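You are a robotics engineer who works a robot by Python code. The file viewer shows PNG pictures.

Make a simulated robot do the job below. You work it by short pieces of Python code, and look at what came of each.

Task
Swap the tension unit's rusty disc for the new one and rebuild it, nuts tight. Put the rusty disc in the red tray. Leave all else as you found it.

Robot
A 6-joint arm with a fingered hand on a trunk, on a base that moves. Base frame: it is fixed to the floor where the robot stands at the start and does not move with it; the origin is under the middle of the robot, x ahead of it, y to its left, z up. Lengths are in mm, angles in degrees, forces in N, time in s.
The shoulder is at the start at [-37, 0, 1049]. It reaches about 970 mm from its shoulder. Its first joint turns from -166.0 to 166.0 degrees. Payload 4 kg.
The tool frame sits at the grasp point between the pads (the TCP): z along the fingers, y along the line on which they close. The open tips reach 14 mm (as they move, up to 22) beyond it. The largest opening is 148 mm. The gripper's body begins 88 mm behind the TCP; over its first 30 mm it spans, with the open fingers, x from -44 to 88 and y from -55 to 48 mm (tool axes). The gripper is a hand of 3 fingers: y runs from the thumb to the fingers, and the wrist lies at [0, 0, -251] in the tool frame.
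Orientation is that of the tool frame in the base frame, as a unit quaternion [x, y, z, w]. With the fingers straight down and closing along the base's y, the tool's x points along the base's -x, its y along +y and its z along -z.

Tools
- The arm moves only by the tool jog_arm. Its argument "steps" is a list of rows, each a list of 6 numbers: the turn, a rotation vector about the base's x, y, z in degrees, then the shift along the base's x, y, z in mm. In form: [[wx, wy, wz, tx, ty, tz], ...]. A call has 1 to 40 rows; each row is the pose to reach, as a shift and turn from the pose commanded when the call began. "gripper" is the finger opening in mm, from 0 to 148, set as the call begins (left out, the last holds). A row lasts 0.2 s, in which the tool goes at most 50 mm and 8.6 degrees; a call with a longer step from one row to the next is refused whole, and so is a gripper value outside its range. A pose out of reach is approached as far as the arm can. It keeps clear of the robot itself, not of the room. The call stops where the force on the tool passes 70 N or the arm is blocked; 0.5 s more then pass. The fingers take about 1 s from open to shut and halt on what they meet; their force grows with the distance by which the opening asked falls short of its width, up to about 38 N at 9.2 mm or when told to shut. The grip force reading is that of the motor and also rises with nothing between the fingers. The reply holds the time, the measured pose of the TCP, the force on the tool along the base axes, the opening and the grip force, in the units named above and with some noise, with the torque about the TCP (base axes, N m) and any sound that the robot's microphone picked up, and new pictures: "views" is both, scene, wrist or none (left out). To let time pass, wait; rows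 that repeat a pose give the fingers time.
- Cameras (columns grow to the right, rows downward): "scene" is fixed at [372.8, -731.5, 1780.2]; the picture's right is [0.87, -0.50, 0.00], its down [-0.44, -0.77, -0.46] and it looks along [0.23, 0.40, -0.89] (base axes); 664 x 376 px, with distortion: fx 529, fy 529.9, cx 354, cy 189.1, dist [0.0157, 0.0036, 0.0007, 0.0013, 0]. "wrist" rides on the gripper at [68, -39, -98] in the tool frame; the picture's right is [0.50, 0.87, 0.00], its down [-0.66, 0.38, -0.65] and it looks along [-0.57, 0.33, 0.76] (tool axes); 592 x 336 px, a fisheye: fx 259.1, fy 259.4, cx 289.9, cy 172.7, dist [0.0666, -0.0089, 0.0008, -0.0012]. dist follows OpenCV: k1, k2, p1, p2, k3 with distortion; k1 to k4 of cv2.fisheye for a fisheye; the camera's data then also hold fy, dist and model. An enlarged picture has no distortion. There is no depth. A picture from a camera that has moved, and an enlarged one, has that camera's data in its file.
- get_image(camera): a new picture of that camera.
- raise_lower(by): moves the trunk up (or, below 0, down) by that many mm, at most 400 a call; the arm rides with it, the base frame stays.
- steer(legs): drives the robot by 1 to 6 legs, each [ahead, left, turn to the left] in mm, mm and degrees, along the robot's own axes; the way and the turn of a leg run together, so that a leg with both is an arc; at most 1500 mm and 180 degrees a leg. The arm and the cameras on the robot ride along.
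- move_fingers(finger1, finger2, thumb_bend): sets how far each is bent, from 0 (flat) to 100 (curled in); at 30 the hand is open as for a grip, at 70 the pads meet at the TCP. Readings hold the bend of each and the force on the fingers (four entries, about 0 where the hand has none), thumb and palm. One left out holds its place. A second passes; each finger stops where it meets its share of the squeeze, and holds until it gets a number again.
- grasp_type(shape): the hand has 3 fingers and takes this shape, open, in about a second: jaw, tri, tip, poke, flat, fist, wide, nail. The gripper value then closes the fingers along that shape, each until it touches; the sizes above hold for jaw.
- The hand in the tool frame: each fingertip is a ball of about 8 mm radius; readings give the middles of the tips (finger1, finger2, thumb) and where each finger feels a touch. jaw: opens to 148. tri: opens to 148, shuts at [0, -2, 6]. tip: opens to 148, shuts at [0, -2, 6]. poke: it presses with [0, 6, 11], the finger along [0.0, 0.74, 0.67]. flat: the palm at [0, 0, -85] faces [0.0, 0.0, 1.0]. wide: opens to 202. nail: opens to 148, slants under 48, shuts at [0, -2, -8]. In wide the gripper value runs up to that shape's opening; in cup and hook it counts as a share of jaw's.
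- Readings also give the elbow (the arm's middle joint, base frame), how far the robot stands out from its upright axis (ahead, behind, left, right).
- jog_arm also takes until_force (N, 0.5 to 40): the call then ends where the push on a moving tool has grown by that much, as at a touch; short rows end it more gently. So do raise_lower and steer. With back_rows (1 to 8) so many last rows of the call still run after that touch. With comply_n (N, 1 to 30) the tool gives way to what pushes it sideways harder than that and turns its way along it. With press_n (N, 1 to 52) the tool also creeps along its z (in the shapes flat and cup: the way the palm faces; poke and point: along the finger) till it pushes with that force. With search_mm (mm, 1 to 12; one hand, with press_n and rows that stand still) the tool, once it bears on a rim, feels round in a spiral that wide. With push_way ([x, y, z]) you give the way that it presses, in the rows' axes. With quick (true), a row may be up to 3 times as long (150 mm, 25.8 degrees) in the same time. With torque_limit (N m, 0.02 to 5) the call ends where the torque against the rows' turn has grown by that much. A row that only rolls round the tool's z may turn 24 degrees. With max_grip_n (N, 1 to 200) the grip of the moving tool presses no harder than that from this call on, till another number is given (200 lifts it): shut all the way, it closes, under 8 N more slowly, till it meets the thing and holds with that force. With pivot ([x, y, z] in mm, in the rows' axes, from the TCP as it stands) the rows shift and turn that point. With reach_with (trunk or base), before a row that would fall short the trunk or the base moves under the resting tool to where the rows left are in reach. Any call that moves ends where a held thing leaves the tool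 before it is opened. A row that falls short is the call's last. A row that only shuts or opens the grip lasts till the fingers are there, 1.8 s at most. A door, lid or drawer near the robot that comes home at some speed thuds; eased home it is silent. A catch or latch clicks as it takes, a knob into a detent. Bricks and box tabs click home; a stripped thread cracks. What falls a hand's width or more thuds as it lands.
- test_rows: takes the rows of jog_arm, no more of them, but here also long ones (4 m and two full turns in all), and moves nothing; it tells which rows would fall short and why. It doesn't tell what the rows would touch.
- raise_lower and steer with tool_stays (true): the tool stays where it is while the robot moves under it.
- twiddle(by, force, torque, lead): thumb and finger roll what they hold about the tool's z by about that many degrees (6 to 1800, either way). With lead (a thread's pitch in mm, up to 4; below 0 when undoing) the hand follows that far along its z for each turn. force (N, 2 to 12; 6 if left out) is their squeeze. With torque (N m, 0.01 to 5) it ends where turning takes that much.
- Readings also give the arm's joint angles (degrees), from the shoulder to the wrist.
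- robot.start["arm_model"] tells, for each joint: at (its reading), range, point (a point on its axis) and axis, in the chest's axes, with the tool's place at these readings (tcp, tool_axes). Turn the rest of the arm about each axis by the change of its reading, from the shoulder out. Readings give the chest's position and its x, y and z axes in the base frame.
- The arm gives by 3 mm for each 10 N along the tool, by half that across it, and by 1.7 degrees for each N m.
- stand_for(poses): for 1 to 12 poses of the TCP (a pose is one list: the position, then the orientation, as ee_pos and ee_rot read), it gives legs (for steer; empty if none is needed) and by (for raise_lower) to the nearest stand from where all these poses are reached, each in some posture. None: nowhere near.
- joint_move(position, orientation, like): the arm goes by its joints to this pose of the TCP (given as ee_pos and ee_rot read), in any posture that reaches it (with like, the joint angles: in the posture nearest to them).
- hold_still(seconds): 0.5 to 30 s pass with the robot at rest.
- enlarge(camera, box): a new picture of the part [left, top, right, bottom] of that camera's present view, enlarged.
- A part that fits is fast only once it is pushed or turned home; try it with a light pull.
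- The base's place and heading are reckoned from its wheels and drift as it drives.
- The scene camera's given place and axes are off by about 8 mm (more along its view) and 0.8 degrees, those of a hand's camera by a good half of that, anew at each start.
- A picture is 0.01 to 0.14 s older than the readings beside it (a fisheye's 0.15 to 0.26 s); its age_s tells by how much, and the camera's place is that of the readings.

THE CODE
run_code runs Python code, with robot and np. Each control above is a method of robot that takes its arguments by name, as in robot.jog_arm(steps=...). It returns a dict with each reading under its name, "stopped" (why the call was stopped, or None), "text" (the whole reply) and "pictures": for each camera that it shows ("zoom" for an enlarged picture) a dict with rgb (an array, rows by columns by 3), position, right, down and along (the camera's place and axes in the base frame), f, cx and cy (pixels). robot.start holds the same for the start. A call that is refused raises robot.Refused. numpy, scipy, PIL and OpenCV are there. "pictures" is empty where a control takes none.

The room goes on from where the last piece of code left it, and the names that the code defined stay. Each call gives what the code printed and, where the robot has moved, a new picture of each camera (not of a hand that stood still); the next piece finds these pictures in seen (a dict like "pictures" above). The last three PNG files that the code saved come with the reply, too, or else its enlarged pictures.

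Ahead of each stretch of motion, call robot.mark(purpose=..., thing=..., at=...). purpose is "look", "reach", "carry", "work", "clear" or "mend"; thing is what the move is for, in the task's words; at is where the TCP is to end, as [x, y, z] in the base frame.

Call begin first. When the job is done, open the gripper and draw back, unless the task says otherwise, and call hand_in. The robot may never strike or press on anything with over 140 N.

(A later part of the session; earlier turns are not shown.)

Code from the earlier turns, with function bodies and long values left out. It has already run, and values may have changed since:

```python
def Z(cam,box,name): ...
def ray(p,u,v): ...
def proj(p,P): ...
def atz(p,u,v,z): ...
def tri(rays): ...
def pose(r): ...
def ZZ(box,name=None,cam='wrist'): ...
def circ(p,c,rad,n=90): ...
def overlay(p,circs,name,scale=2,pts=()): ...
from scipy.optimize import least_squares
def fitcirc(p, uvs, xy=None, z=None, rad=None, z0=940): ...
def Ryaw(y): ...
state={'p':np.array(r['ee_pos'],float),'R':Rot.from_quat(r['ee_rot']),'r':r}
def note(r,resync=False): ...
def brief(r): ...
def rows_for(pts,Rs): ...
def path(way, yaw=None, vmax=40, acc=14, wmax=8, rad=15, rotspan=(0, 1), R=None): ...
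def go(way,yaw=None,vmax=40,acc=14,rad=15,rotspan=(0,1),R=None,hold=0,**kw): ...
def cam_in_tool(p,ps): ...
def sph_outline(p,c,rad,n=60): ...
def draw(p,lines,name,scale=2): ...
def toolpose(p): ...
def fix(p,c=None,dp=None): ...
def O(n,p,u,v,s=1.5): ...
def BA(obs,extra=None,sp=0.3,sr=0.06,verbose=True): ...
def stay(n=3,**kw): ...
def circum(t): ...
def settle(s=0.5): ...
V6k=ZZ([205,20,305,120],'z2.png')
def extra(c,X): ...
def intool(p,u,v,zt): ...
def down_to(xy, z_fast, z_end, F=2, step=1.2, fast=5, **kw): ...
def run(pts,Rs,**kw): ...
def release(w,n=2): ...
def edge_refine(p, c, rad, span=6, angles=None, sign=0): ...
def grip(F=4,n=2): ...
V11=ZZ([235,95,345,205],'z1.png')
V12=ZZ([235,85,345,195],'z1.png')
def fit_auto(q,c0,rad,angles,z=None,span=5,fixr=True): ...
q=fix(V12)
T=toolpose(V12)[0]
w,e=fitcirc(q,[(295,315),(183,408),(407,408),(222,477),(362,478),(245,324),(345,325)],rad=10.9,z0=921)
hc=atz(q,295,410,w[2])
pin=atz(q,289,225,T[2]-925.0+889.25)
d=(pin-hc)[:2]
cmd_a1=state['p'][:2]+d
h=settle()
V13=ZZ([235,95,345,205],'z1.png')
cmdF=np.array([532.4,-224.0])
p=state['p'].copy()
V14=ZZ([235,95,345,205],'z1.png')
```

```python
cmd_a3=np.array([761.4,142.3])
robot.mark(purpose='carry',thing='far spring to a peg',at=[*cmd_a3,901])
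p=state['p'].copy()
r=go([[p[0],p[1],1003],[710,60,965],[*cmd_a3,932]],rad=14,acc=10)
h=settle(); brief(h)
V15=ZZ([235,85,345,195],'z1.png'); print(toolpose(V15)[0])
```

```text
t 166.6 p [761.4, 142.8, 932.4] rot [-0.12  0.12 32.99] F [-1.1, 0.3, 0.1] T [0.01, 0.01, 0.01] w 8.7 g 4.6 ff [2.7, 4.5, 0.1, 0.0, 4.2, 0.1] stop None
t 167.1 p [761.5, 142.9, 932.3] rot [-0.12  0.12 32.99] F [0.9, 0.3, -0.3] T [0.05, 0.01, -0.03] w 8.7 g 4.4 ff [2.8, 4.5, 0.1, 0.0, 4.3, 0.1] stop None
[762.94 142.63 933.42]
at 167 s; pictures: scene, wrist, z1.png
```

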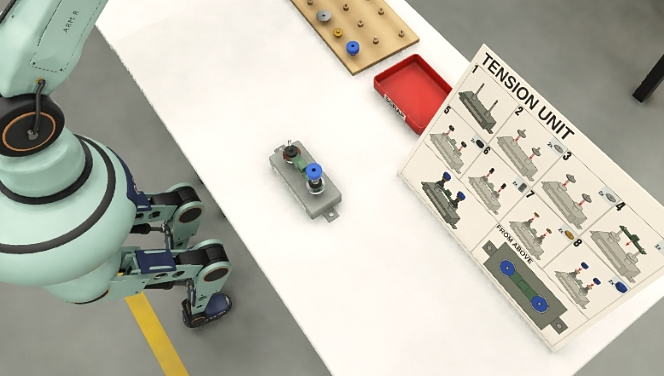

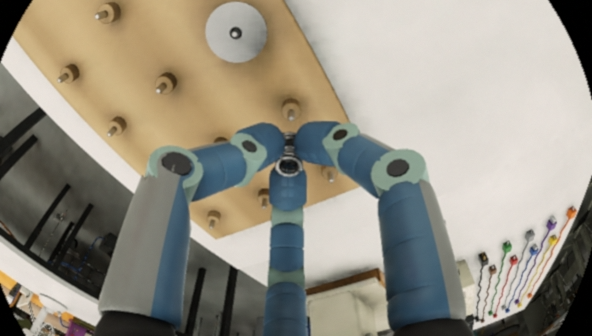

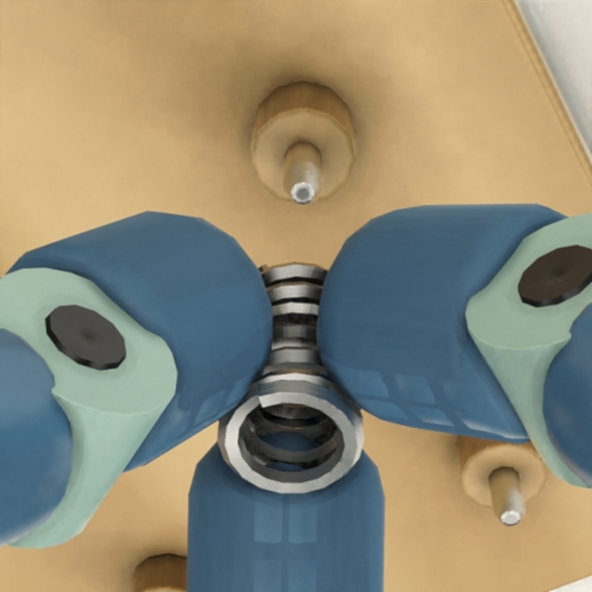

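```python
q=fix(V15); T=toolpose(V15)[0]
pts=[(290,390),(220,440),(363,435),(290,494),(240,475),(342,475),(245,402),(335,402)]
w,e=fitcirc(q,pts,z=T[2]+2.2);print('spring top',w,e,w[:3]-T)
b,e=fitcirc(q,[(295,263),(270,268),(322,269)],rad=w[3],z0=T[2]-19.5);print('spring bottom',b[:3]-T)
print('bottom near edge',atz(q,295,263,T[2]-19.6)-T)
pin=atz(q,302,193,T[2]-932+889.25); print('pin',pin-T)
print('boss',fitcirc(q,[(303,108),(251,152),(357,152),(265,122),(342,122),(268,188),(339,188)],rad=6.39,z0=880)[0][:3]-T)
print('a4',atz(q,511,518,T[2]-932+889.25)-T)
V15w=ZZ([140,0,340,200],'z2.png')
```

```text
spring top [762.77 143.69 935.62   6.37] 0.3552837560452966 [-0.17  1.06  2.2 ]
spring bottom [  3.25   8.23 -31.75]
bottom near edge [ -3.02  -4.19 -19.6 ]
pin [ -1.5    0.37 -42.75]
boss [ -1.75   0.28 -51.79]
a4 [ -5.29  60.29 -42.75]
at 167 s; pictures: z2.png
```

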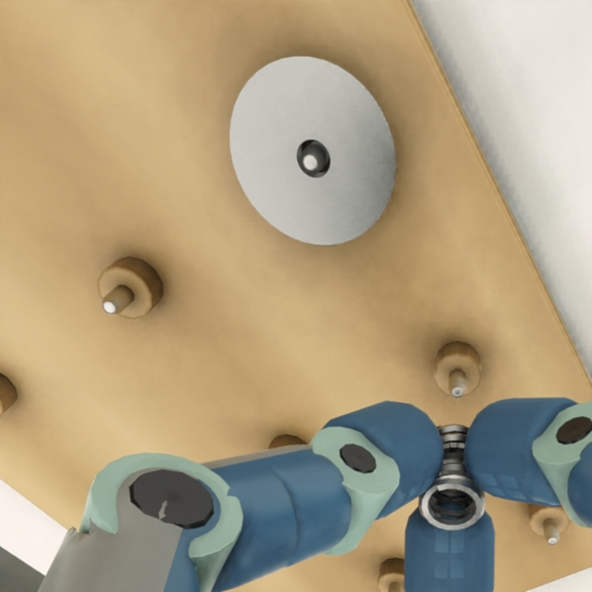

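```python
qw=fix(V15w); zp=T[2]-932+889.25
PEG={'a3':cmd_a3+[-1.55,0.35],'a4':cmd_a3+[-5.3,60.3],'b2':cmd_a3+(atz(qw,110,307,zp)-T)[:2],'a2':cmd_a3+(atz(qw,310,162,zp)-T)[:2],'a1':np.array([768.5,23.5]),'a0':np.array([772.0,-41+4.14])}
print(PEG)
nd,e=fitcirc(qw,[(230,135),(300,56),(395,165),(325,245),(255,76),(370,95),(378,217),(255,207)],rad=17,z0=886); print('new disc',nd[:3]-T+[*cmd_a3,932],e)
cmd_a3=state['p'][:2]+[-1.4,-1.0]
r=down_to(cmd_a3,905,897)
V16=ZZ([235,95,345,205],'z1.png')
```

```text
{'a3': array([759.85, 142.65]), 'a4': array([756.1, 202.6]), 'b2': array([822.98,  86.63]), 'a2': array([763.49,  82.86]), 'a1': array([768.5,  23.5]), 'a0': array([772.  , -36.86])}
new disc [763.96  83.08 883.94] 0.1856041735208933
t 170.3 p [760.8, 141.4, 899.6] rot [-0.12  0.12 32.99] F [-0.4, 0.4, 1.1] T [0.0, -0.05, -0.01] w 9.9 g 3.8 ff [3.1, 5.1, 0.1, 0.0, 4.1, 0.0] stop stopped in row 13: the force on the tool changed by as much as was asked; the commanded pose now lies on the row's line, as far along as the tool got
at 170 s; pictures: scene, wrist, z1.png
```

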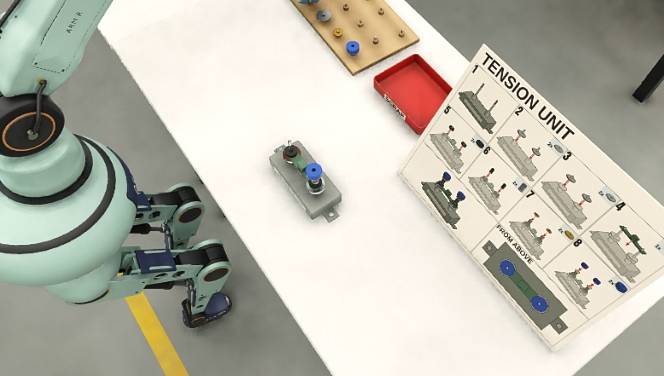

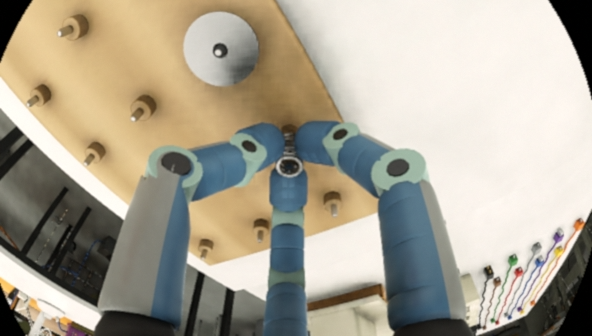

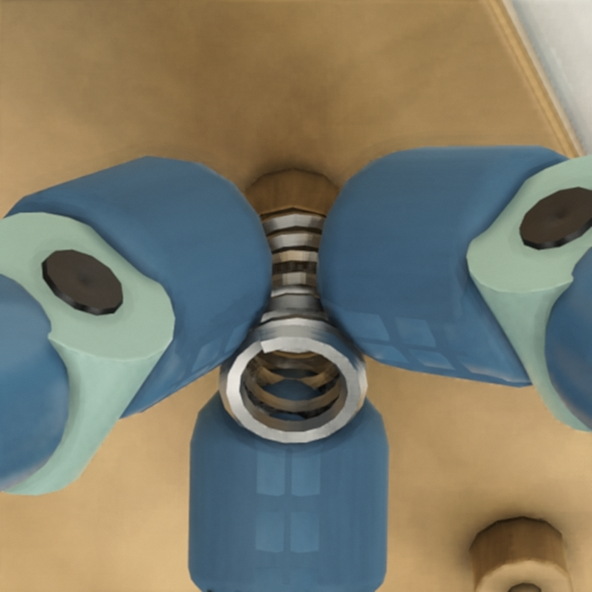

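```python
q=fix(V6k)
e1=np.array([atz(q,*uv,920) for uv in [(160,17),(503,455)]]); e2=np.array([atz(q,*uv,920) for uv in [(10,135),(388,548)]])
dd=e2[1]-e2[0]; dd/=np.linalg.norm(dd); print('bar dir',np.degrees(np.arctan2(dd[1],dd[0])),'width',np.cross(dd,e1[0]-e2[0])[2],np.cross(dd,e1[1]-e2[0])[2])
robot.mark(purpose='clear',thing='far spring on its peg',at=[*cmd_a3,940])
release(38)
robot.mark(purpose='reach',thing='far black spacer',at=[*cmdF,932])
p=state['p'].copy()
r=go([[p[0],p[1],950],[575,-150,996],[*cmdF,996],[*cmdF,945]],rad=18,yaw=-53.8,rotspan=(0.1,0.85))
h=settle(); brief(h)
V17=ZZ([235,75,345,185],'z1.png'); print(toolpose(V17)[0])
```

```text
bar dir 96.35433332179733 width 20.240522240566715 19.384013448573597
t 171.6 p [760.8, 141.4, 899.2] rot [-0.12  0.12 32.99] F [-0.4, -0.8, -0.4] T [0.0, 0.03, 0.02] w 38.0 g 0.0 ff [0.0, 0.0, 0.0, 0.0, 0.1, 0.0] stop None
t 175.7 p [532.6, -223.5, 945.4] rot [  0.36   0.12 -53.74] F [-0.8, -0.3, -0.1] T [-0.03, -0.02, -0.03] w 38.0 g 0.1 ff [0.1, 0.0, 0.0, 0.0, 0.0, 0.0] stop None
t 176.2 p [532.5, -223.8, 945.5] rot [  0.36   0.12 -53.74] F [-0.4, 0.0, 0.6] T [-0.01, -0.04, -0.01] w 38.0 g 0.1 ff [0.0, 0.0, 0.0, 0.1, 0.0, 0.0] stop None
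[ 533.27 -224.6   946.55]
at 176 s; pictures: scene, wrist, z1.png
```

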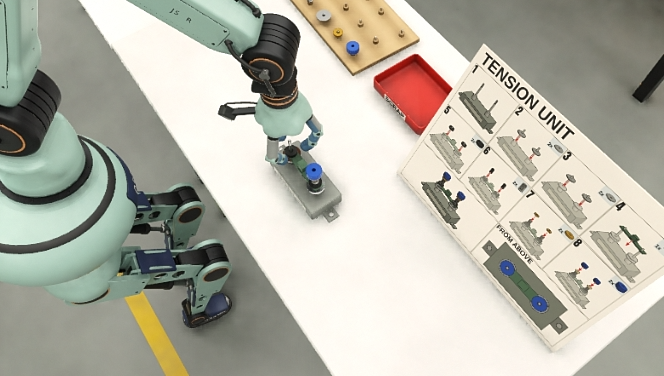

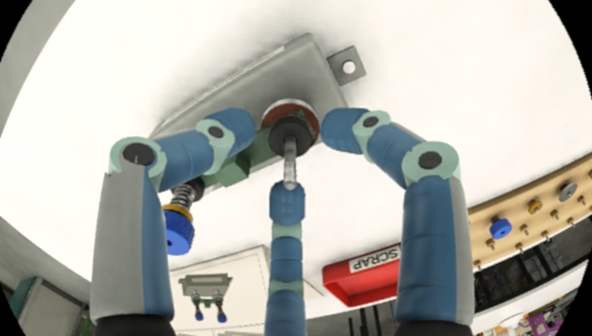

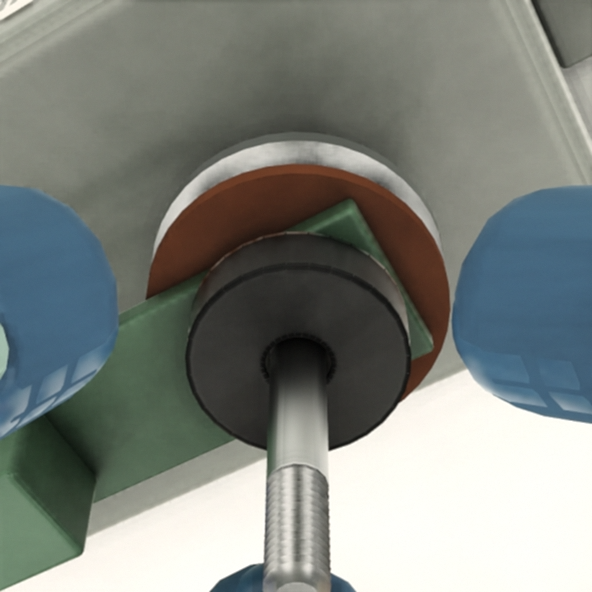

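```python
V17t=ZZ([260,150,320,210],'z1.png')
q=fix(V17); T=toolpose(V17)[0]; T0=np.array([T[0],T[1],T[2]-945])
pts=[(298,263),(186,350),(411,350),(220,288),(378,290),(232,437),(365,437)]
for rr in (11.7,11.9,12):
    w,e=fitcirc(q,pts,rad=rr,z0=927);print('spacer top',rr,w[:3]-T0,e)
w,e=fitcirc(q,pts,z=927+T0[2]);print('spacer top',w[:3]-T0,w[3],e)
print('spacer bottom',fitcirc(q,[(298,233),(240,246),(355,247),(203,283),(398,284)],xy=w[:2],z0=920)[0]-[*T0,0])
print('rust top',fitcirc(q,[(298,174),(200,205),(400,207),(150,285),(448,310),(425,373)],xy=w[:2],z0=917)[0]-[*T0,0])
print('rust edge bottom',fitcirc(q,[(298,164),(215,184),(385,186),(165,240),(432,240)],xy=w[:2],z0=914)[0]-[*T0,0])
print('low disc edge top',fitcirc(q,[(298,140),(215,162),(385,164),(165,218),(432,220)],xy=w[:2],z0=909)[0]-[*T0,0])
print('low disc edge bottom',fitcirc(q,[(298,132),(215,154),(385,156)],xy=w[:2],z0=907)[0]-[*T0,0])
```

```text
spacer top 11.7 [ -1.25   1.94 929.25] 0.13735807286427715
spacer top 11.9 [ -0.05   1.43 927.3 ] 0.1397060726934356
spacer top 12 [  0.55   1.18 926.33] 0.14088007251732115
spacer top [  0.14   1.35 927.  ] 11.930508167857582 0.1395078521657087
spacer bottom [  0.14   1.35 920.76  11.89]
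rust top [  0.14   1.35 916.88  16.53]
rust edge bottom [  0.14   1.35 913.77  16.25]
low disc edge top [  0.14   1.35 908.79  16.53]
low disc edge bottom [  0.14   1.35 908.91  17.39]
at 176 s; pictures: z1.png
```

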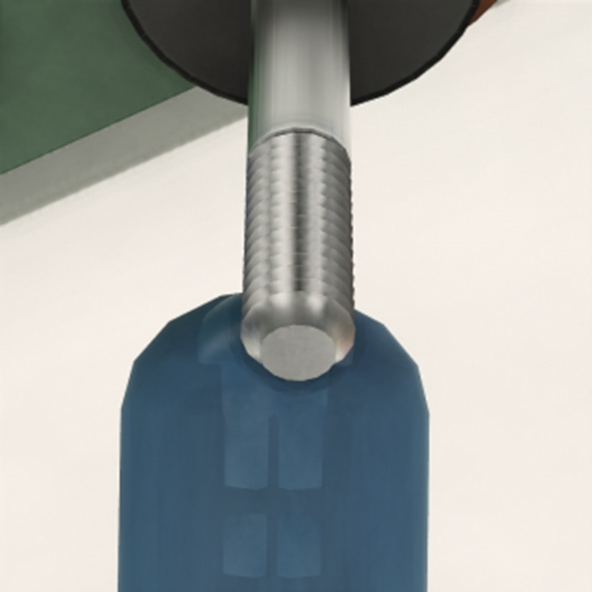

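```python
cmdF=np.array([533.1,-223.4])
r=go([[*cmdF,931.4]],vmax=8,acc=5)
r=grip(4)
V18=ZZ([235,95,345,205],'z1.png'); print(toolpose(V18)[0])
```

```text
t 177.3 p [533.3, -223.8, 930.9] rot [  0.36   0.12 -53.74] F [0.0, 1.0, 0.1] T [-0.01, 0.0, -0.01] w 38.0 g 0.1 ff [0.0, 0.0, 0.0, 0.0, 0.0, 0.0] stop None
t 178.7 p [533.1, -223.9, 930.8] rot [  0.24   0.24 -53.74] F [-0.1, -0.7, 0.0] T [-0.05, -0.01, 0.02] w 21.2 g 3.8 ff [3.2, 3.3, 0.0, 0.1, 3.6, 0.1] stop None
 tips [[16.0, 9.2, 6.3], [-16.3, 8.7, 4.9], [-0.3, -17.2, 6.4]] centre (array([-0.02,  0.86]), np.float64(18.06418893850525)) touch [[9.1, 8.0, 6.5], [-11.5, 6.8, 4.9], [0.9, -10.9, 6.3]]
[ 533.85 -223.43  932.44]
at 179 s; pictures: scene, wrist, z1.png
```

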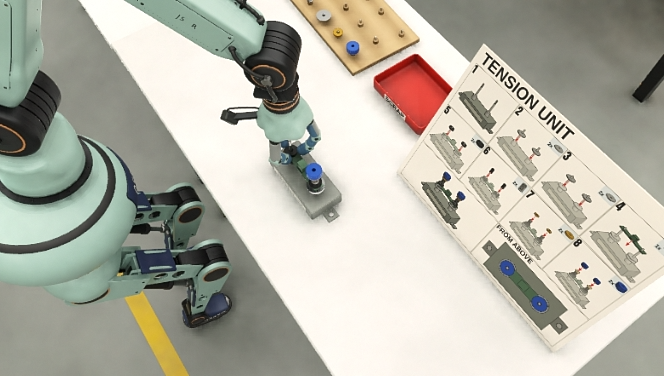

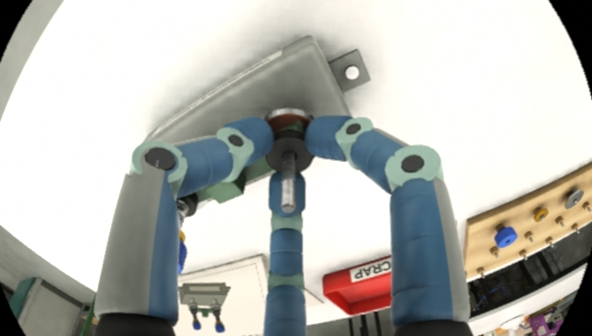

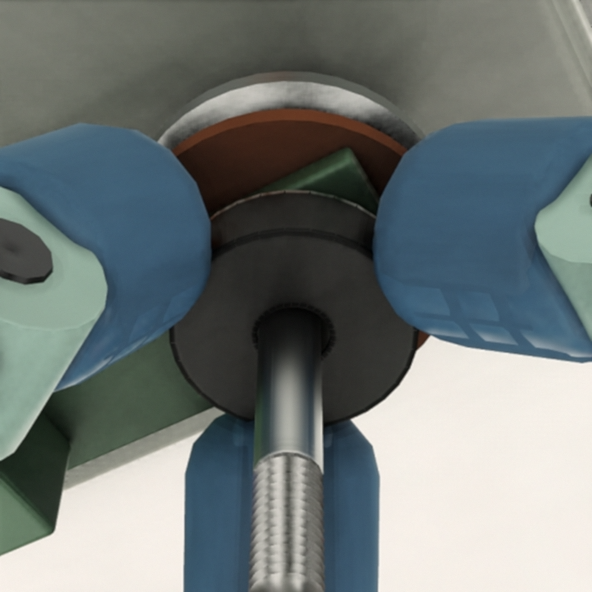

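```python
cmd_a4=PEG['a4']+[0.5,0.0]
robot.mark(purpose='carry',thing='far spacer to a peg',at=[*cmd_a4,892])
p=state['p'].copy()
r=go([[p[0],p[1],965]],vmax=8,acc=5)
print(r['fingertips'])
if r['gripper_width']>17:
    r=go([[p[0],p[1],997],[705,120,965],[*cmd_a4,929]],rad=14,acc=10)
    h=settle(); brief(h)
V19=ZZ([235,85,345,195],'z1.png'); print(toolpose(V19)[0])
```

```text
t 180.3 p [533.7, -221.8, 965.7] rot [  0.24   0.24 -53.74] F [-0.6, -1.0, -0.5] T [0.0, 0.0, 0.02] w 21.1 g 4.0 ff [3.5, 3.3, 0.0, 0.0, 3.7, 0.1] stop None
[[16.0, 9.2, 6.3], [-16.3, 8.7, 4.9], [-0.3, -17.2, 6.4]]
t 184.2 p [756.9, 203.4, 930.3] rot [  0.24   0.24 -53.74] F [-0.4, -0.3, -0.5] T [0.06, 0.0, -0.02] w 21.2 g 3.6 ff [3.3, 3.6, 0.1, 0.0, 2.8, 0.0] stop None
t 184.7 p [757.0, 203.5, 930.3] rot [  0.36   0.12 -53.74] F [-0.2, -0.5, 0.2] T [0.0, 0.0, -0.01] w 21.2 g 4.1 ff [3.3, 3.6, 0.0, 0.1, 2.8, 0.0] stop None
[759.79 202.12 930.72]
at 185 s; pictures: scene, wrist, z1.png
```

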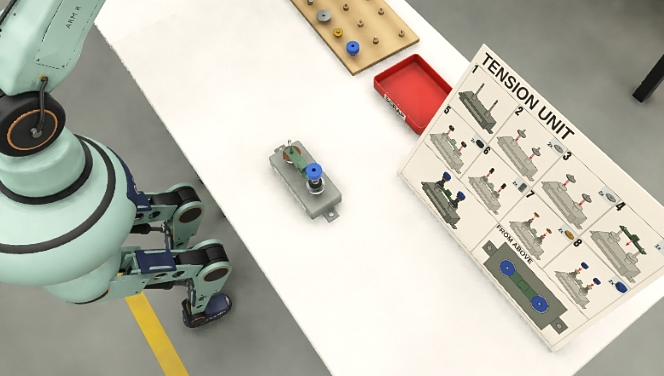

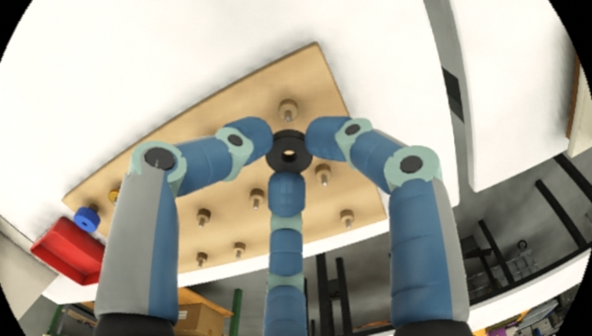

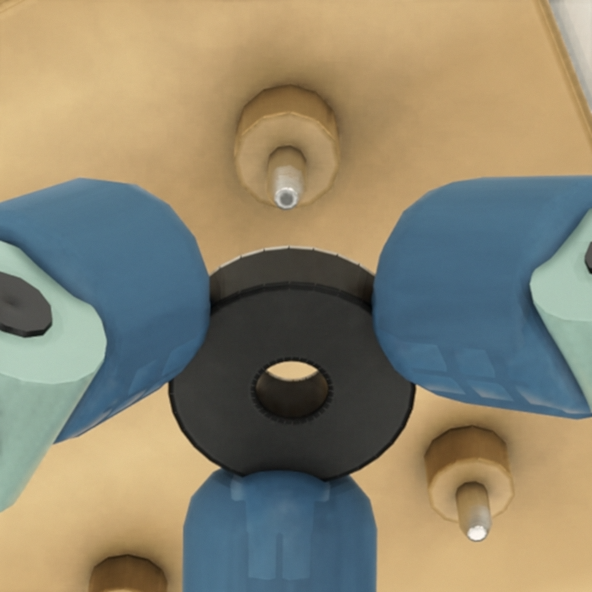

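```python
q=fix(V19); T=toolpose(V19)[0]
w,e=fitcirc(q,[(290,282),(170,385),(415,385),(215,464),(365,464),(220,301),(365,301)],rad=11.93,z0=925);print('spacer',w[:3]-T,e)
hc=atz(q,292,389,T[2]-4.6); print('hole',hc-T)
zp=T[2]-929+889.0
pin=atz(q,287,198,zp); print('pin',pin-T)
print('boss',fitcirc(q,[(287,112),(234,156),(340,156),(249,126),(326,126),(252,192),(323,192)],rad=6.39,z0=880)[0][:3]-T)
print('b4',atz(q,477,533,zp)-T)
d=(pin-hc)[:2]; print(d)
assert np.linalg.norm(d)<3
cmd_a4=state['p'][:2]+d; print(cmd_a4)
r=down_to(cmd_a4,896,888.5)
V20=ZZ([235,95,345,205],'z1.png')
```

```text
spacer [-0.57  0.96 -3.75] 0.30136650574655555
hole [ 0.02  0.72 -4.6 ]
pin [ -1.04   0.36 -40.  ]
boss [ -0.17  -0.08 -51.25]
b4 [ 58.61   3.98 -40.  ]
[-1.06 -0.36]
[755.54 202.24]
t 187.9 p [756.4, 202.5, 892.5] rot [  0.36   0.12 -53.74] F [0.1, 0.0, 1.3] T [0.0, -0.02, -0.03] w 20.3 g 3.6 ff [3.3, 3.6, 0.0, 0.0, 3.5, 0.1] stop stopped in row 14: the force on the tool changed by as much as was asked; the commanded pose now lies on the row's line, as far along as the tool got
at 188 s; pictures: scene, wrist, z1.png
```

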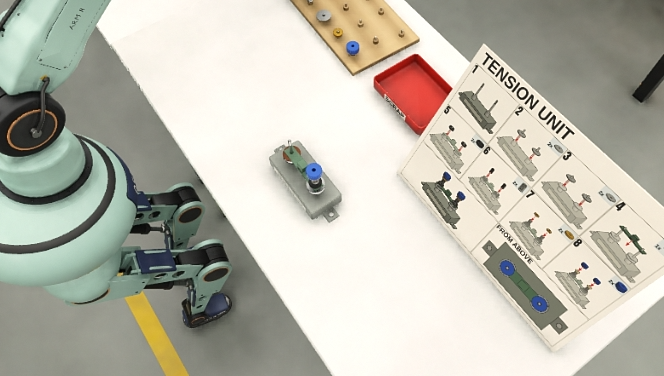

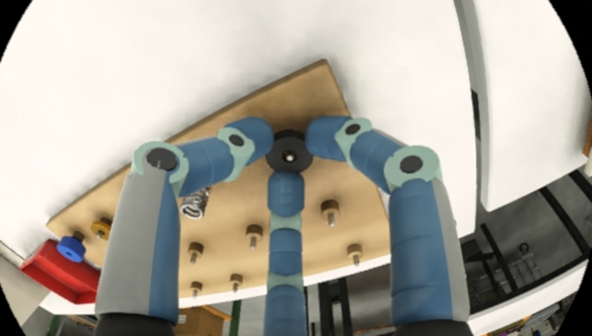

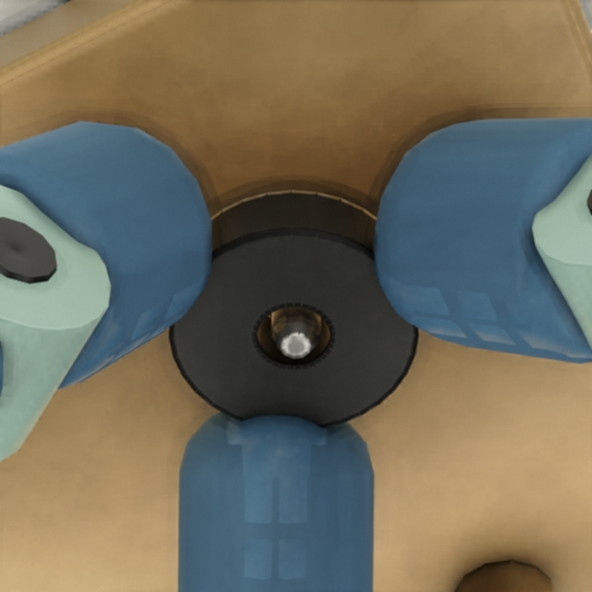

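```python
cmdN=np.array([541.8,-302.9])
robot.mark(purpose='clear',thing='far spacer on its peg',at=[*cmd_a4,935])
release(46)
robot.mark(purpose='reach',thing='near nut',at=[*cmdN,967.5])
p=state['p'].copy()
r=go([[p[0],p[1],945],[590,-190,1004],[*cmdN,1004],[*cmdN,967.3]],rad=20,yaw=-27,rotspan=(0.1,0.85))
r=grip(5)
V21=ZZ([225,85,350,215],'z1.png'); print(toolpose(V21)[0])
```

```text
t 189.2 p [756.5, 202.6, 892.1] rot [  0.36   0.12 -53.74] F [0.9, 0.0, 0.7] T [-0.01, 0.0, -0.02] w 46.6 g 0.1 ff [0.0, 0.0, 0.0, 0.0, 0.0, 0.0] stop None
t 193.3 p [540.7, -303.1, 967.3] rot [  0.23   0.12 -27.07] F [-0.1, -1.1, -0.6] T [0.02, -0.01, 0.0] w 46.7 g 0.0 ff [0.0, 0.1, 0.1, 0.1, 0.1, 0.0] stop None
t 194.9 p [540.4, -302.7, 967.0] rot [  0.23   0.   -27.18] F [0.2, 0.6, -0.1] T [-0.02, -0.01, -0.03] w 24.6 g 4.8 ff [4.3, 3.9, 0.0, 0.0, 4.1, 0.0] stop None
 tips [[16.5, 10.0, 6.8], [-17.5, 10.7, 6.0], [0.7, -19.1, 6.0]] centre (array([-0.7,  0.5]), np.float64(19.651122218353617)) touch [[11.0, 7.1, 6.5], [-12.6, 7.5, 5.2], [-0.6, -12.9, 6.0]]
[ 542.2  -302.69  966.59]
at 195 s; pictures: scene, wrist, z1.png
```

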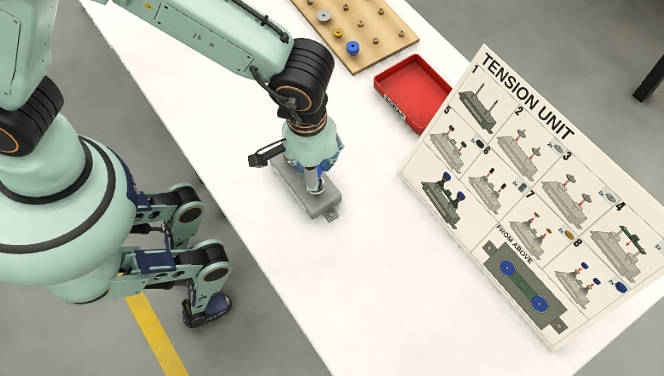

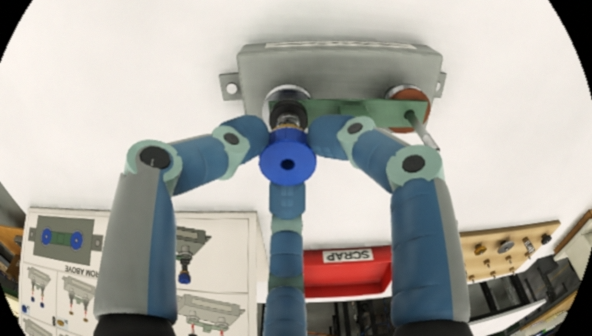

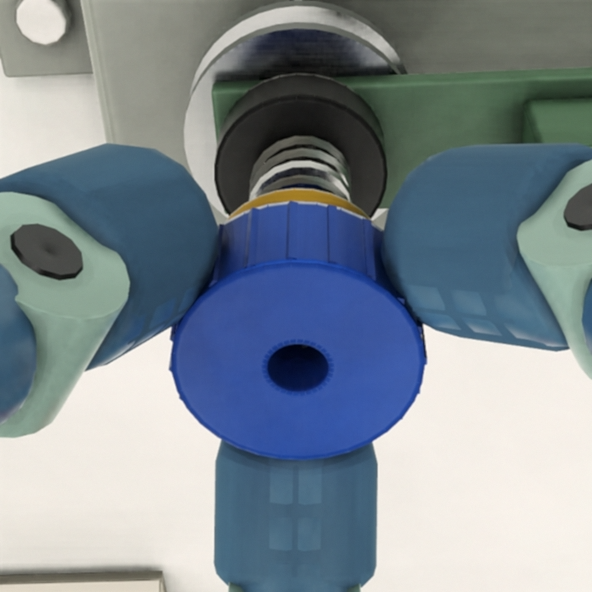

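```python
robot.mark(purpose='work',thing='undo the near nut',at=[*cmdN,976])
tot=0
for i in range(3):
    r=robot.twiddle(by=-1800,force=8,lead=-1.0); note(r,True); brief(r)
    print(r.get('fingers rolled'),r.get('strokes')); tot+=r.get('fingers rolled',0)
    if r['stopped']: break
h=settle(); brief(h); print(tot,h['joint angles'])
V22=ZZ([225,85,350,215],'z1.png'); print(toolpose(V22)[0])
```

```text
t 264.2 p [543.3, -302.3, 970.7] rot [-0.11  0.69 13.1 ] F [0.6, -0.3, 0.5] T [-0.02, -0.01, -0.02] w 31.6 g 0.0 ff [0.0, 0.0, 0.0, 0.0, 0.1, 0.0] stop None
-940.0 6
t 307.6 p [541.7, -303.3, 974.8] rot [-0.57  0.23 13.33] F [-1.2, 0.6, 0.2] T [-0.01, 0.01, -0.01] w 23.5 g 8.0 ff [7.4, 6.9, 0.1, 0.0, 6.9, 0.1] stop it has come off its thread and is still held
-540.0 4
t 308.1 p [541.7, -303.2, 974.7] rot [-0.57  0.23 13.33] F [0.1, -0.8, 0.1] T [-0.02, 0.01, 0.01] w 24.0 g 5.3 ff [5.6, 6.1, 0.0, 0.0, 5.5, 0.0] stop None
-1480.0 [39.9, 15.2, 0.0, 98.8, 7.0, 58.2, -146.7]
[ 541.43 -303.48  974.42]
at 308 s; pictures: scene, wrist, z1.png
```

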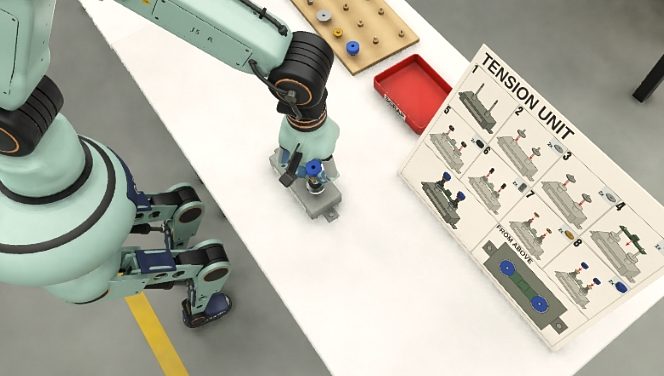

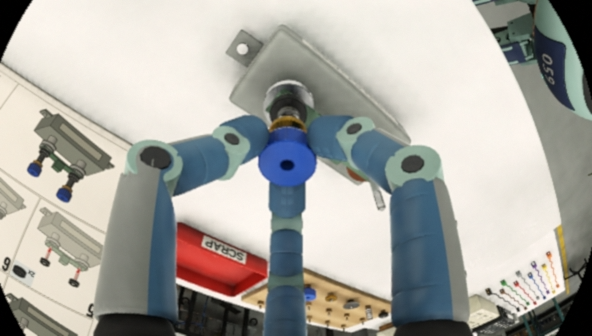

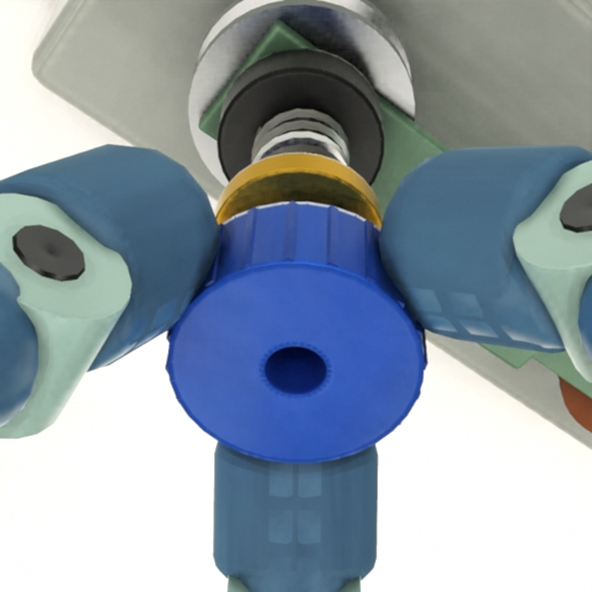

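```python
state['p']=(np.array(h['ee_pos'])+toolpose(V22)[0])/2
PEG.update(b0=np.array([830.8,-33.2]),b1=np.array([826.9,26.7]),b3=np.array([819.1,146.5]))
robot.mark(purpose='carry',thing='near nut to a peg',at=[*PEG['b0'],894])
p=state['p'].copy()
r=go([[p[0],p[1],998],[760,-100,965],[*PEG['b0'],934]],yaw=-27,rad=14,acc=10,rotspan=(0.1,0.9))
h=settle(); brief(h); print(h['joint angles'])
V23=ZZ([235,85,345,195],'z1.png'); print(toolpose(V23)[0])
```

```text
t 311.4 p [830.5, -32.7, 934.8] rot [  0.12   0.23 -26.71] F [-0.3, -0.5, -0.6] T [-0.02, -0.03, -0.01] w 23.5 g 4.7 ff [4.6, 4.7, 0.0, 0.1, 4.4, 0.1] stop None
t 311.9 p [830.3, -33.1, 934.9] rot [  0.23   0.12 -26.71] F [-0.1, 1.1, 0.2] T [0.02, -0.01, 0.0] w 23.5 g 5.7 ff [4.7, 4.7, 0.0, 0.1, 4.4, 0.1] stop None
[2.9, 47.5, 0.0, 43.4, 0.8, 78.9, -66.4]
[830.78 -33.37 935.29]
at 312 s; pictures: scene, wrist, z1.png
```

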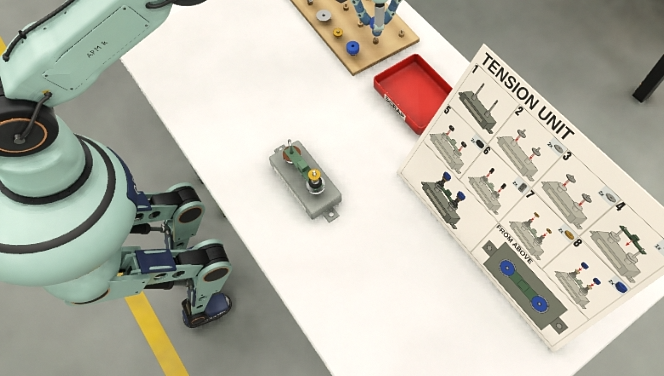

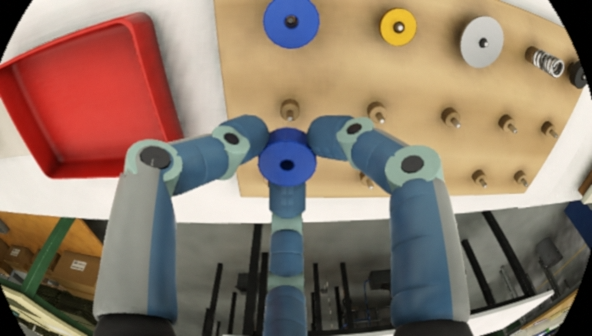

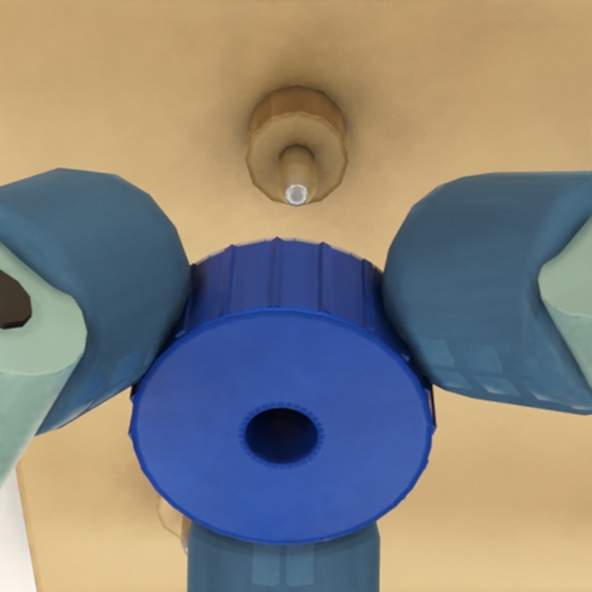

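```python
V23s=ZZ([510,30,580,95],'z2.png')
V23t=ZZ([0,0,210,200],'z3.png')
q=fix(V23); T=toolpose(V23)[0]
w,e=fitcirc(q,[(282,307),(133,425),(434,425),(283,545),(178,340),(388,340),(178,510),(388,510)],rad=14.05,z0=937);print('nut',w[:3]-T,e)
hc=atz(q,282,436,w[2]); print('hole',hc-T)
zp=T[2]-934.8+889.0
pin=atz(q,296,194,zp); print('pin',pin-T)
print('boss',fitcirc(q,[(297,111),(246,155),(349,155),(260,125),(334,125),(263,190),(331,190)],rad=6.39,z0=880)[0][:3]-T)
d=(pin-hc)[:2]; print(d)
assert np.linalg.norm(d)<3
cmd_b0=state['p'][:2]+d; print(cmd_b0)
r=down_to(cmd_b0,898,890)
V24=ZZ([235,95,345,205],'z1.png')
```

```text
nut [ 0.04 -0.11  1.94] 0.21150330700145936
hole [ 0.25 -0.22  1.94]
pin [  1.57   1.12 -45.8 ]
boss [  1.81   1.28 -55.5 ]
[1.33 1.34]
[832.13 -31.86]
t 315.3 p [833.3, -31.1, 894.3] rot [  0.23   0.12 -26.71] F [0.1, 0.5, 0.4] T [0.01, 0.01, -0.03] w 22.9 g 4.6 ff [4.4, 4.3, 0.0, 0.1, 5.0, 0.0] stop stopped in row 14: the force on the tool changed by as much as was asked; the commanded pose now lies on the row's line, as far along as the tool got
at 315 s; pictures: scene, wrist, z2.png, z3.png, z1.png
```

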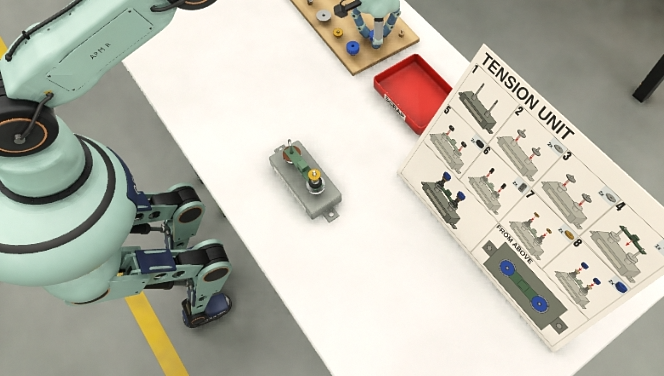

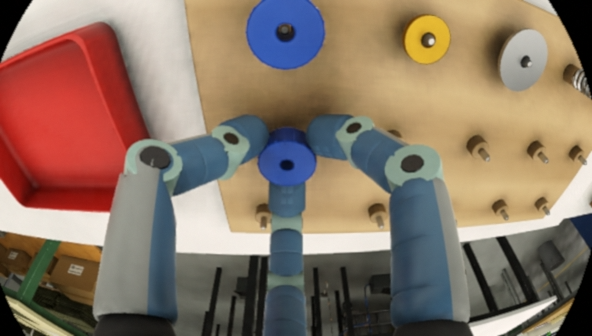

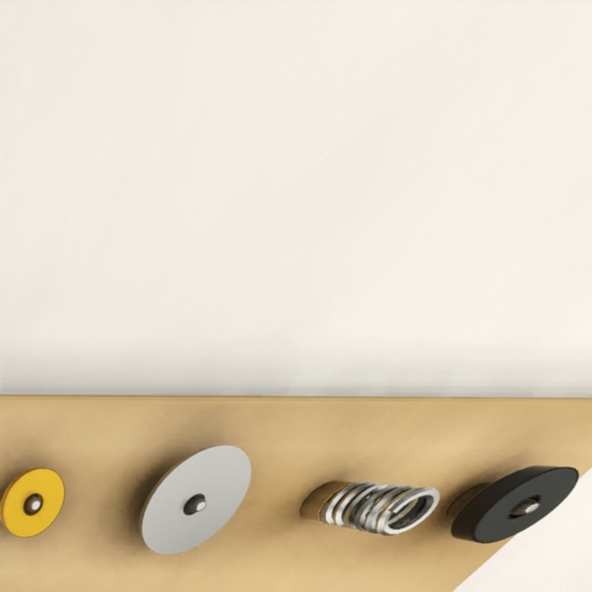

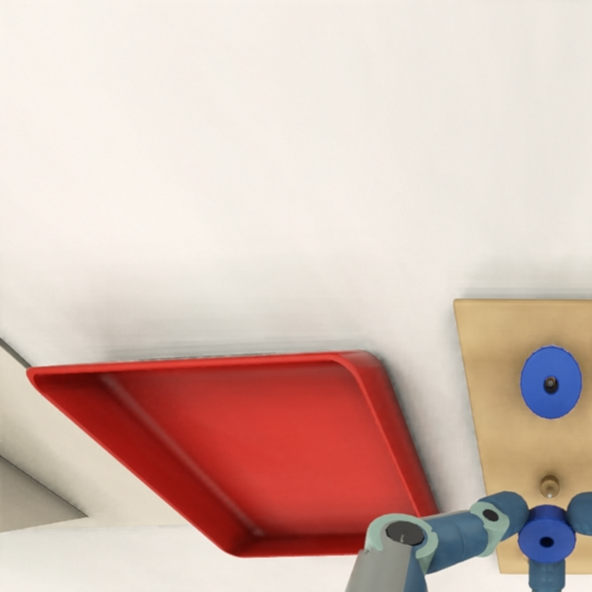

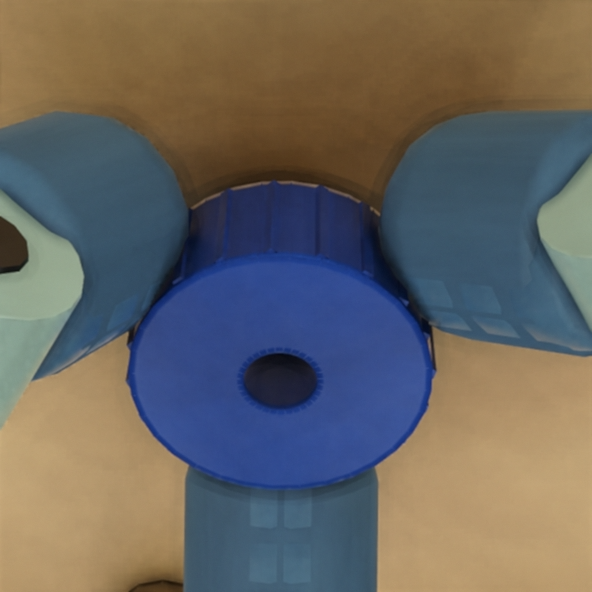

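```python
robot.mark(purpose='clear',thing='near nut on its peg',at=[*cmd_b0,935])
release(42)
robot.mark(purpose='reach',thing='near brass washer',at=[*cmdN,957])
p=state['p'].copy()
r=go([[p[0],p[1],940],[600,-255,994],[*cmdN,994],[*cmdN,980]],rad=20)
h=settle(); brief(h)
V25=ZZ([245,80,335,170],'z1.png'); print(toolpose(V25)[0])
```

```text
t 316.4 p [833.4, -31.1, 893.9] rot [  0.23   0.12 -26.71] F [0.4, 0.4, 0.1] T [-0.01, -0.02, 0.0] w 42.2 g 0.0 ff [0.0, 0.0, 0.0, 0.0, 0.0, 0.1] stop None
t 319.6 p [541.8, -303.5, 978.3] rot [  0.35   0.12 -26.71] F [-0.4, 0.1, 0.2] T [-0.03, -0.01, 0.01] w 42.1 g 0.0 ff [0.0, 0.0, 0.0, 0.0, 0.0, 0.0] stop None
t 320.1 p [541.9, -303.4, 978.4] rot [  0.23   0.12 -26.71] F [-0.1, -0.6, -0.1] T [0.02, -0.02, 0.01] w 42.1 g 0.1 ff [0.0, 0.1, 0.1, 0.0, 0.0, 0.0] stop None
[ 542.37 -302.6   978.81]
at 320 s; pictures: scene, wrist, z1.png
```

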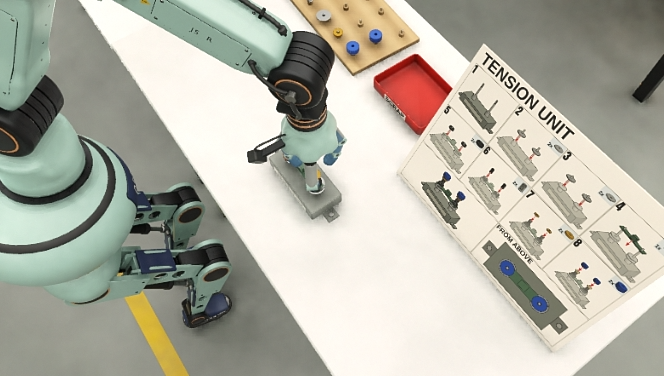

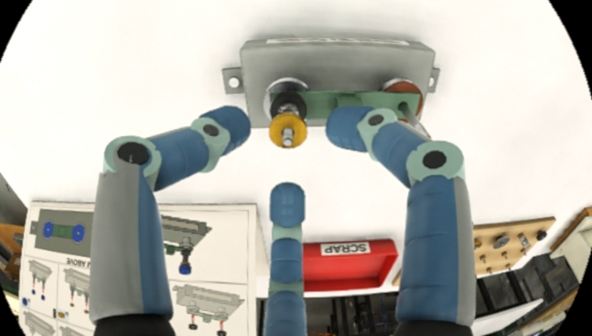

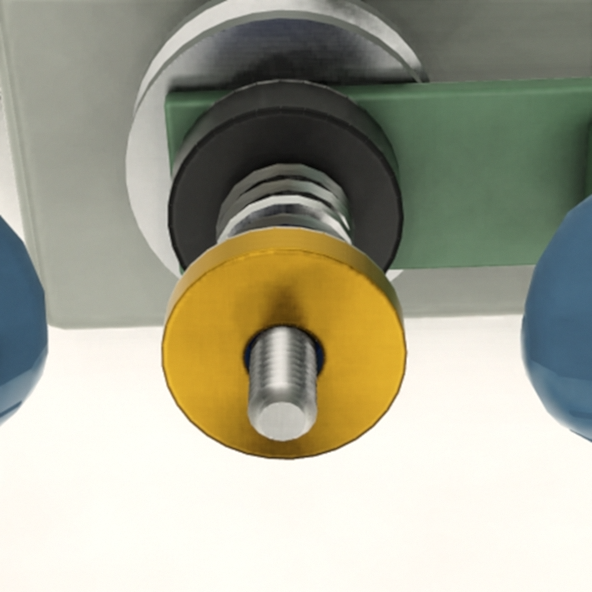

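```python
q=fix(V25); T=toolpose(V25)[0]
pts=[(285,250),(163,355),(407,355),(285,459),(198,281),(372,281),(197,427),(372,428)]
w,e=fitcirc(q,pts,rad=10.9,z0=953);print('washer top by size',w[:3]-T,e)
pts2=[(287,106),(168,212),(404,215),(203,137),(372,139),(182,268),(388,270)]
w2,e=fitcirc(q,pts2,rad=11.93,z0=927);print('spacer by size',w2[:3]-T,e)
for dz in (-14.5,-15.5,-16.5): print('tip',atz(q,283,420,T[2]+dz)-T)
print('washer',fitcirc(q,pts,z=T[2]-25.7)[0]-[*T,0],'spacer',fitcirc(q,pts2,z=T[2]-51.7)[0]-[*T,0])
```

```text
washer top by size [  0.26   0.09 -26.85] 0.034677044510075916
spacer by size [ -0.56  -0.03 -51.69] 0.08982315765513604
tip [ -1.64  -0.11 -14.5 ]
tip [ -0.96  -0.08 -15.5 ]
tip [ -0.28  -0.04 -16.5 ]
washer [ -0.45   0.05 -25.7   10.8 ] spacer [ -0.55  -0.03 -51.7   11.93]
at 320 s; pictures: none, as the robot has not moved
```

```python
state['p'][2]=978.5
cmdN=state['p'][:2]+[-0.5,-0.5]
r=go([[*cmdN,956.4]],vmax=12,acc=6)
r=grip(4)
V26=ZZ([235,95,345,205],'z2.png')
assert 12<r['gripper_width']<21
cmd_b1=cmd_b0+[-3.9,59.9]+[0,-0.5]
robot.mark(purpose='carry',thing='near washer to a peg',at=[*cmd_b1,888])
p=state['p'].copy()
r=go([[p[0],p[1],997],[760,-55,962],[*cmd_b1,924]],rad=14,acc=10)
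h=settle(); brief(h)
V27=ZZ([235,85,345,195],'z1.png'); print(toolpose(V27)[0])
```

```text
t 321.2 p [542.3, -302.6, 958.0] rot [  0.23   0.12 -26.71] F [-0.4, 0.6, -0.7] T [0.0, -0.02, 0.02] w 42.1 g 0.1 ff [0.0, 0.1, 0.0, 0.0, 0.1, 0.0] stop None
t 322.8 p [542.4, -302.6, 958.1] rot [  0.23   0.12 -26.71] F [-0.1, 0.7, -0.4] T [0.01, -0.03, 0.0] w 17.8 g 3.6 ff [3.6, 3.9, 0.1, 0.1, 3.0, 0.0] stop None
 tips [[14.3, 8.5, 6.5], [-14.6, 7.6, 5.8], [0.7, -16.5, 5.7]] centre (array([0.1 , 0.03]), np.float64(16.536550658403836)) touch [[8.7, 3.4, 6.3], [-9.5, 5.0, 6.4], [-0.8, -10.8, 6.6]]
t 326.4 p [828.9, 28.8, 926.2] rot [  0.23   0.12 -26.71] F [0.5, 0.4, -0.1] T [0.02, -0.04, 0.01] w 18.7 g 4.2 ff [3.5, 3.5, 0.0, 0.0, 3.2, 0.0] stop None
t 326.9 p [828.7, 28.5, 926.1] rot [  0.23   0.12 -26.71] F [0.3, 0.0, 0.2] T [-0.02, -0.02, -0.03] w 18.7 g 4.1 ff [3.5, 3.5, 0.0, 0.0, 3.2, 0.1] stop None
[829.09  28.   926.03]
at 327 s; pictures: scene, wrist, z2.png, z1.png
```

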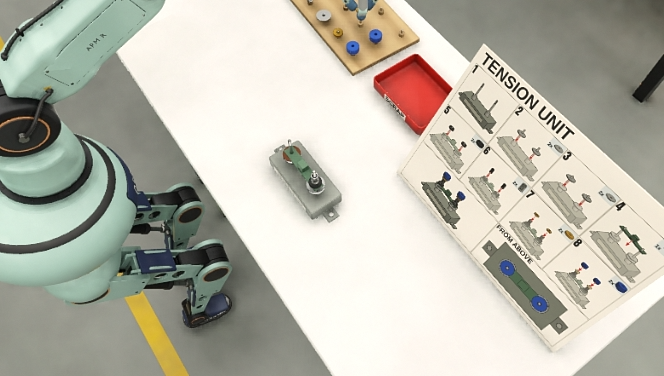

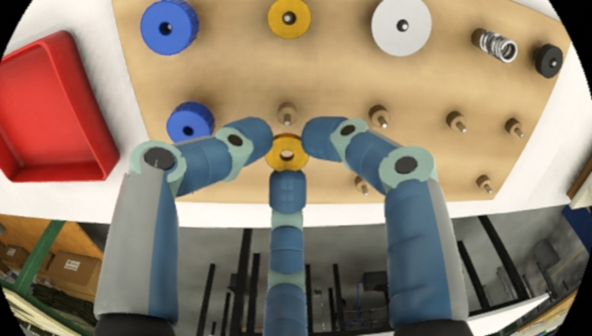

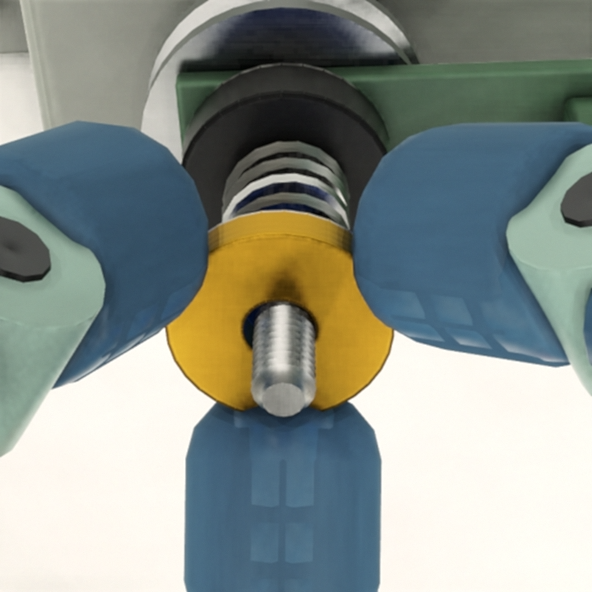

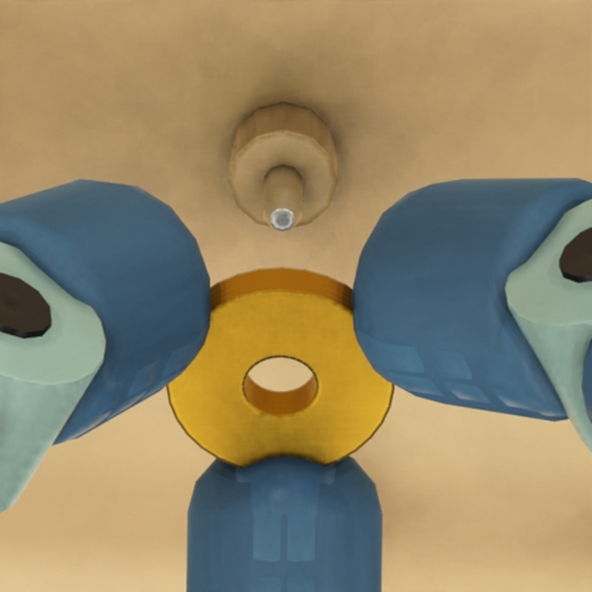

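```python
q=fix(V27); T=toolpose(V27)[0]
w,e=fitcirc(q,[(281,291),(167,382),(394,382),(205,451),(357,451),(225,304),(337,304)],rad=10.9,z0=921);print('washer',w[:3]-T,e)
hc=atz(q,281,386,w[2]); print('hole',hc-T)
zp=T[2]-926.0+889.0
pin=atz(q,282,218,zp); print('pin',pin-T)
print('boss',fitcirc(q,[(284,130),(229,175),(339,175),(244,144),(324,144),(248,212),(320,212)],rad=6.39,z0=880)[0][:3]-T)
d=(pin-hc)[:2]; print(d)
assert np.linalg.norm(d)<3
cmd_b1=state['p'][:2]+d; print(cmd_b1)
r=down_to(cmd_b1,892,884)
V28=ZZ([235,95,345,205],'z1.png')
```

```text
washer [-0.74 -0.47 -4.1 ] 0.09466038112768871
hole [-0.98 -0.44 -4.1 ]
pin [ -0.21  -0.62 -37.  ]
boss [ -1.03  -0.51 -44.89]
[ 0.78 -0.18]
[829.    27.36]
t 330.2 p [828.4, 28.5, 888.8] rot [  0.23   0.12 -26.71] F [-0.1, 0.3, 1.4] T [0.01, -0.02, 0.01] w 18.9 g 3.5 ff [3.5, 3.6, 0.0, 0.0, 3.5, 0.0] stop stopped in row 14: the force on the tool changed by as much as was asked; the commanded pose now lies on the row's line, as far along as the tool got
at 330 s; pictures: scene, wrist, z1.png
```

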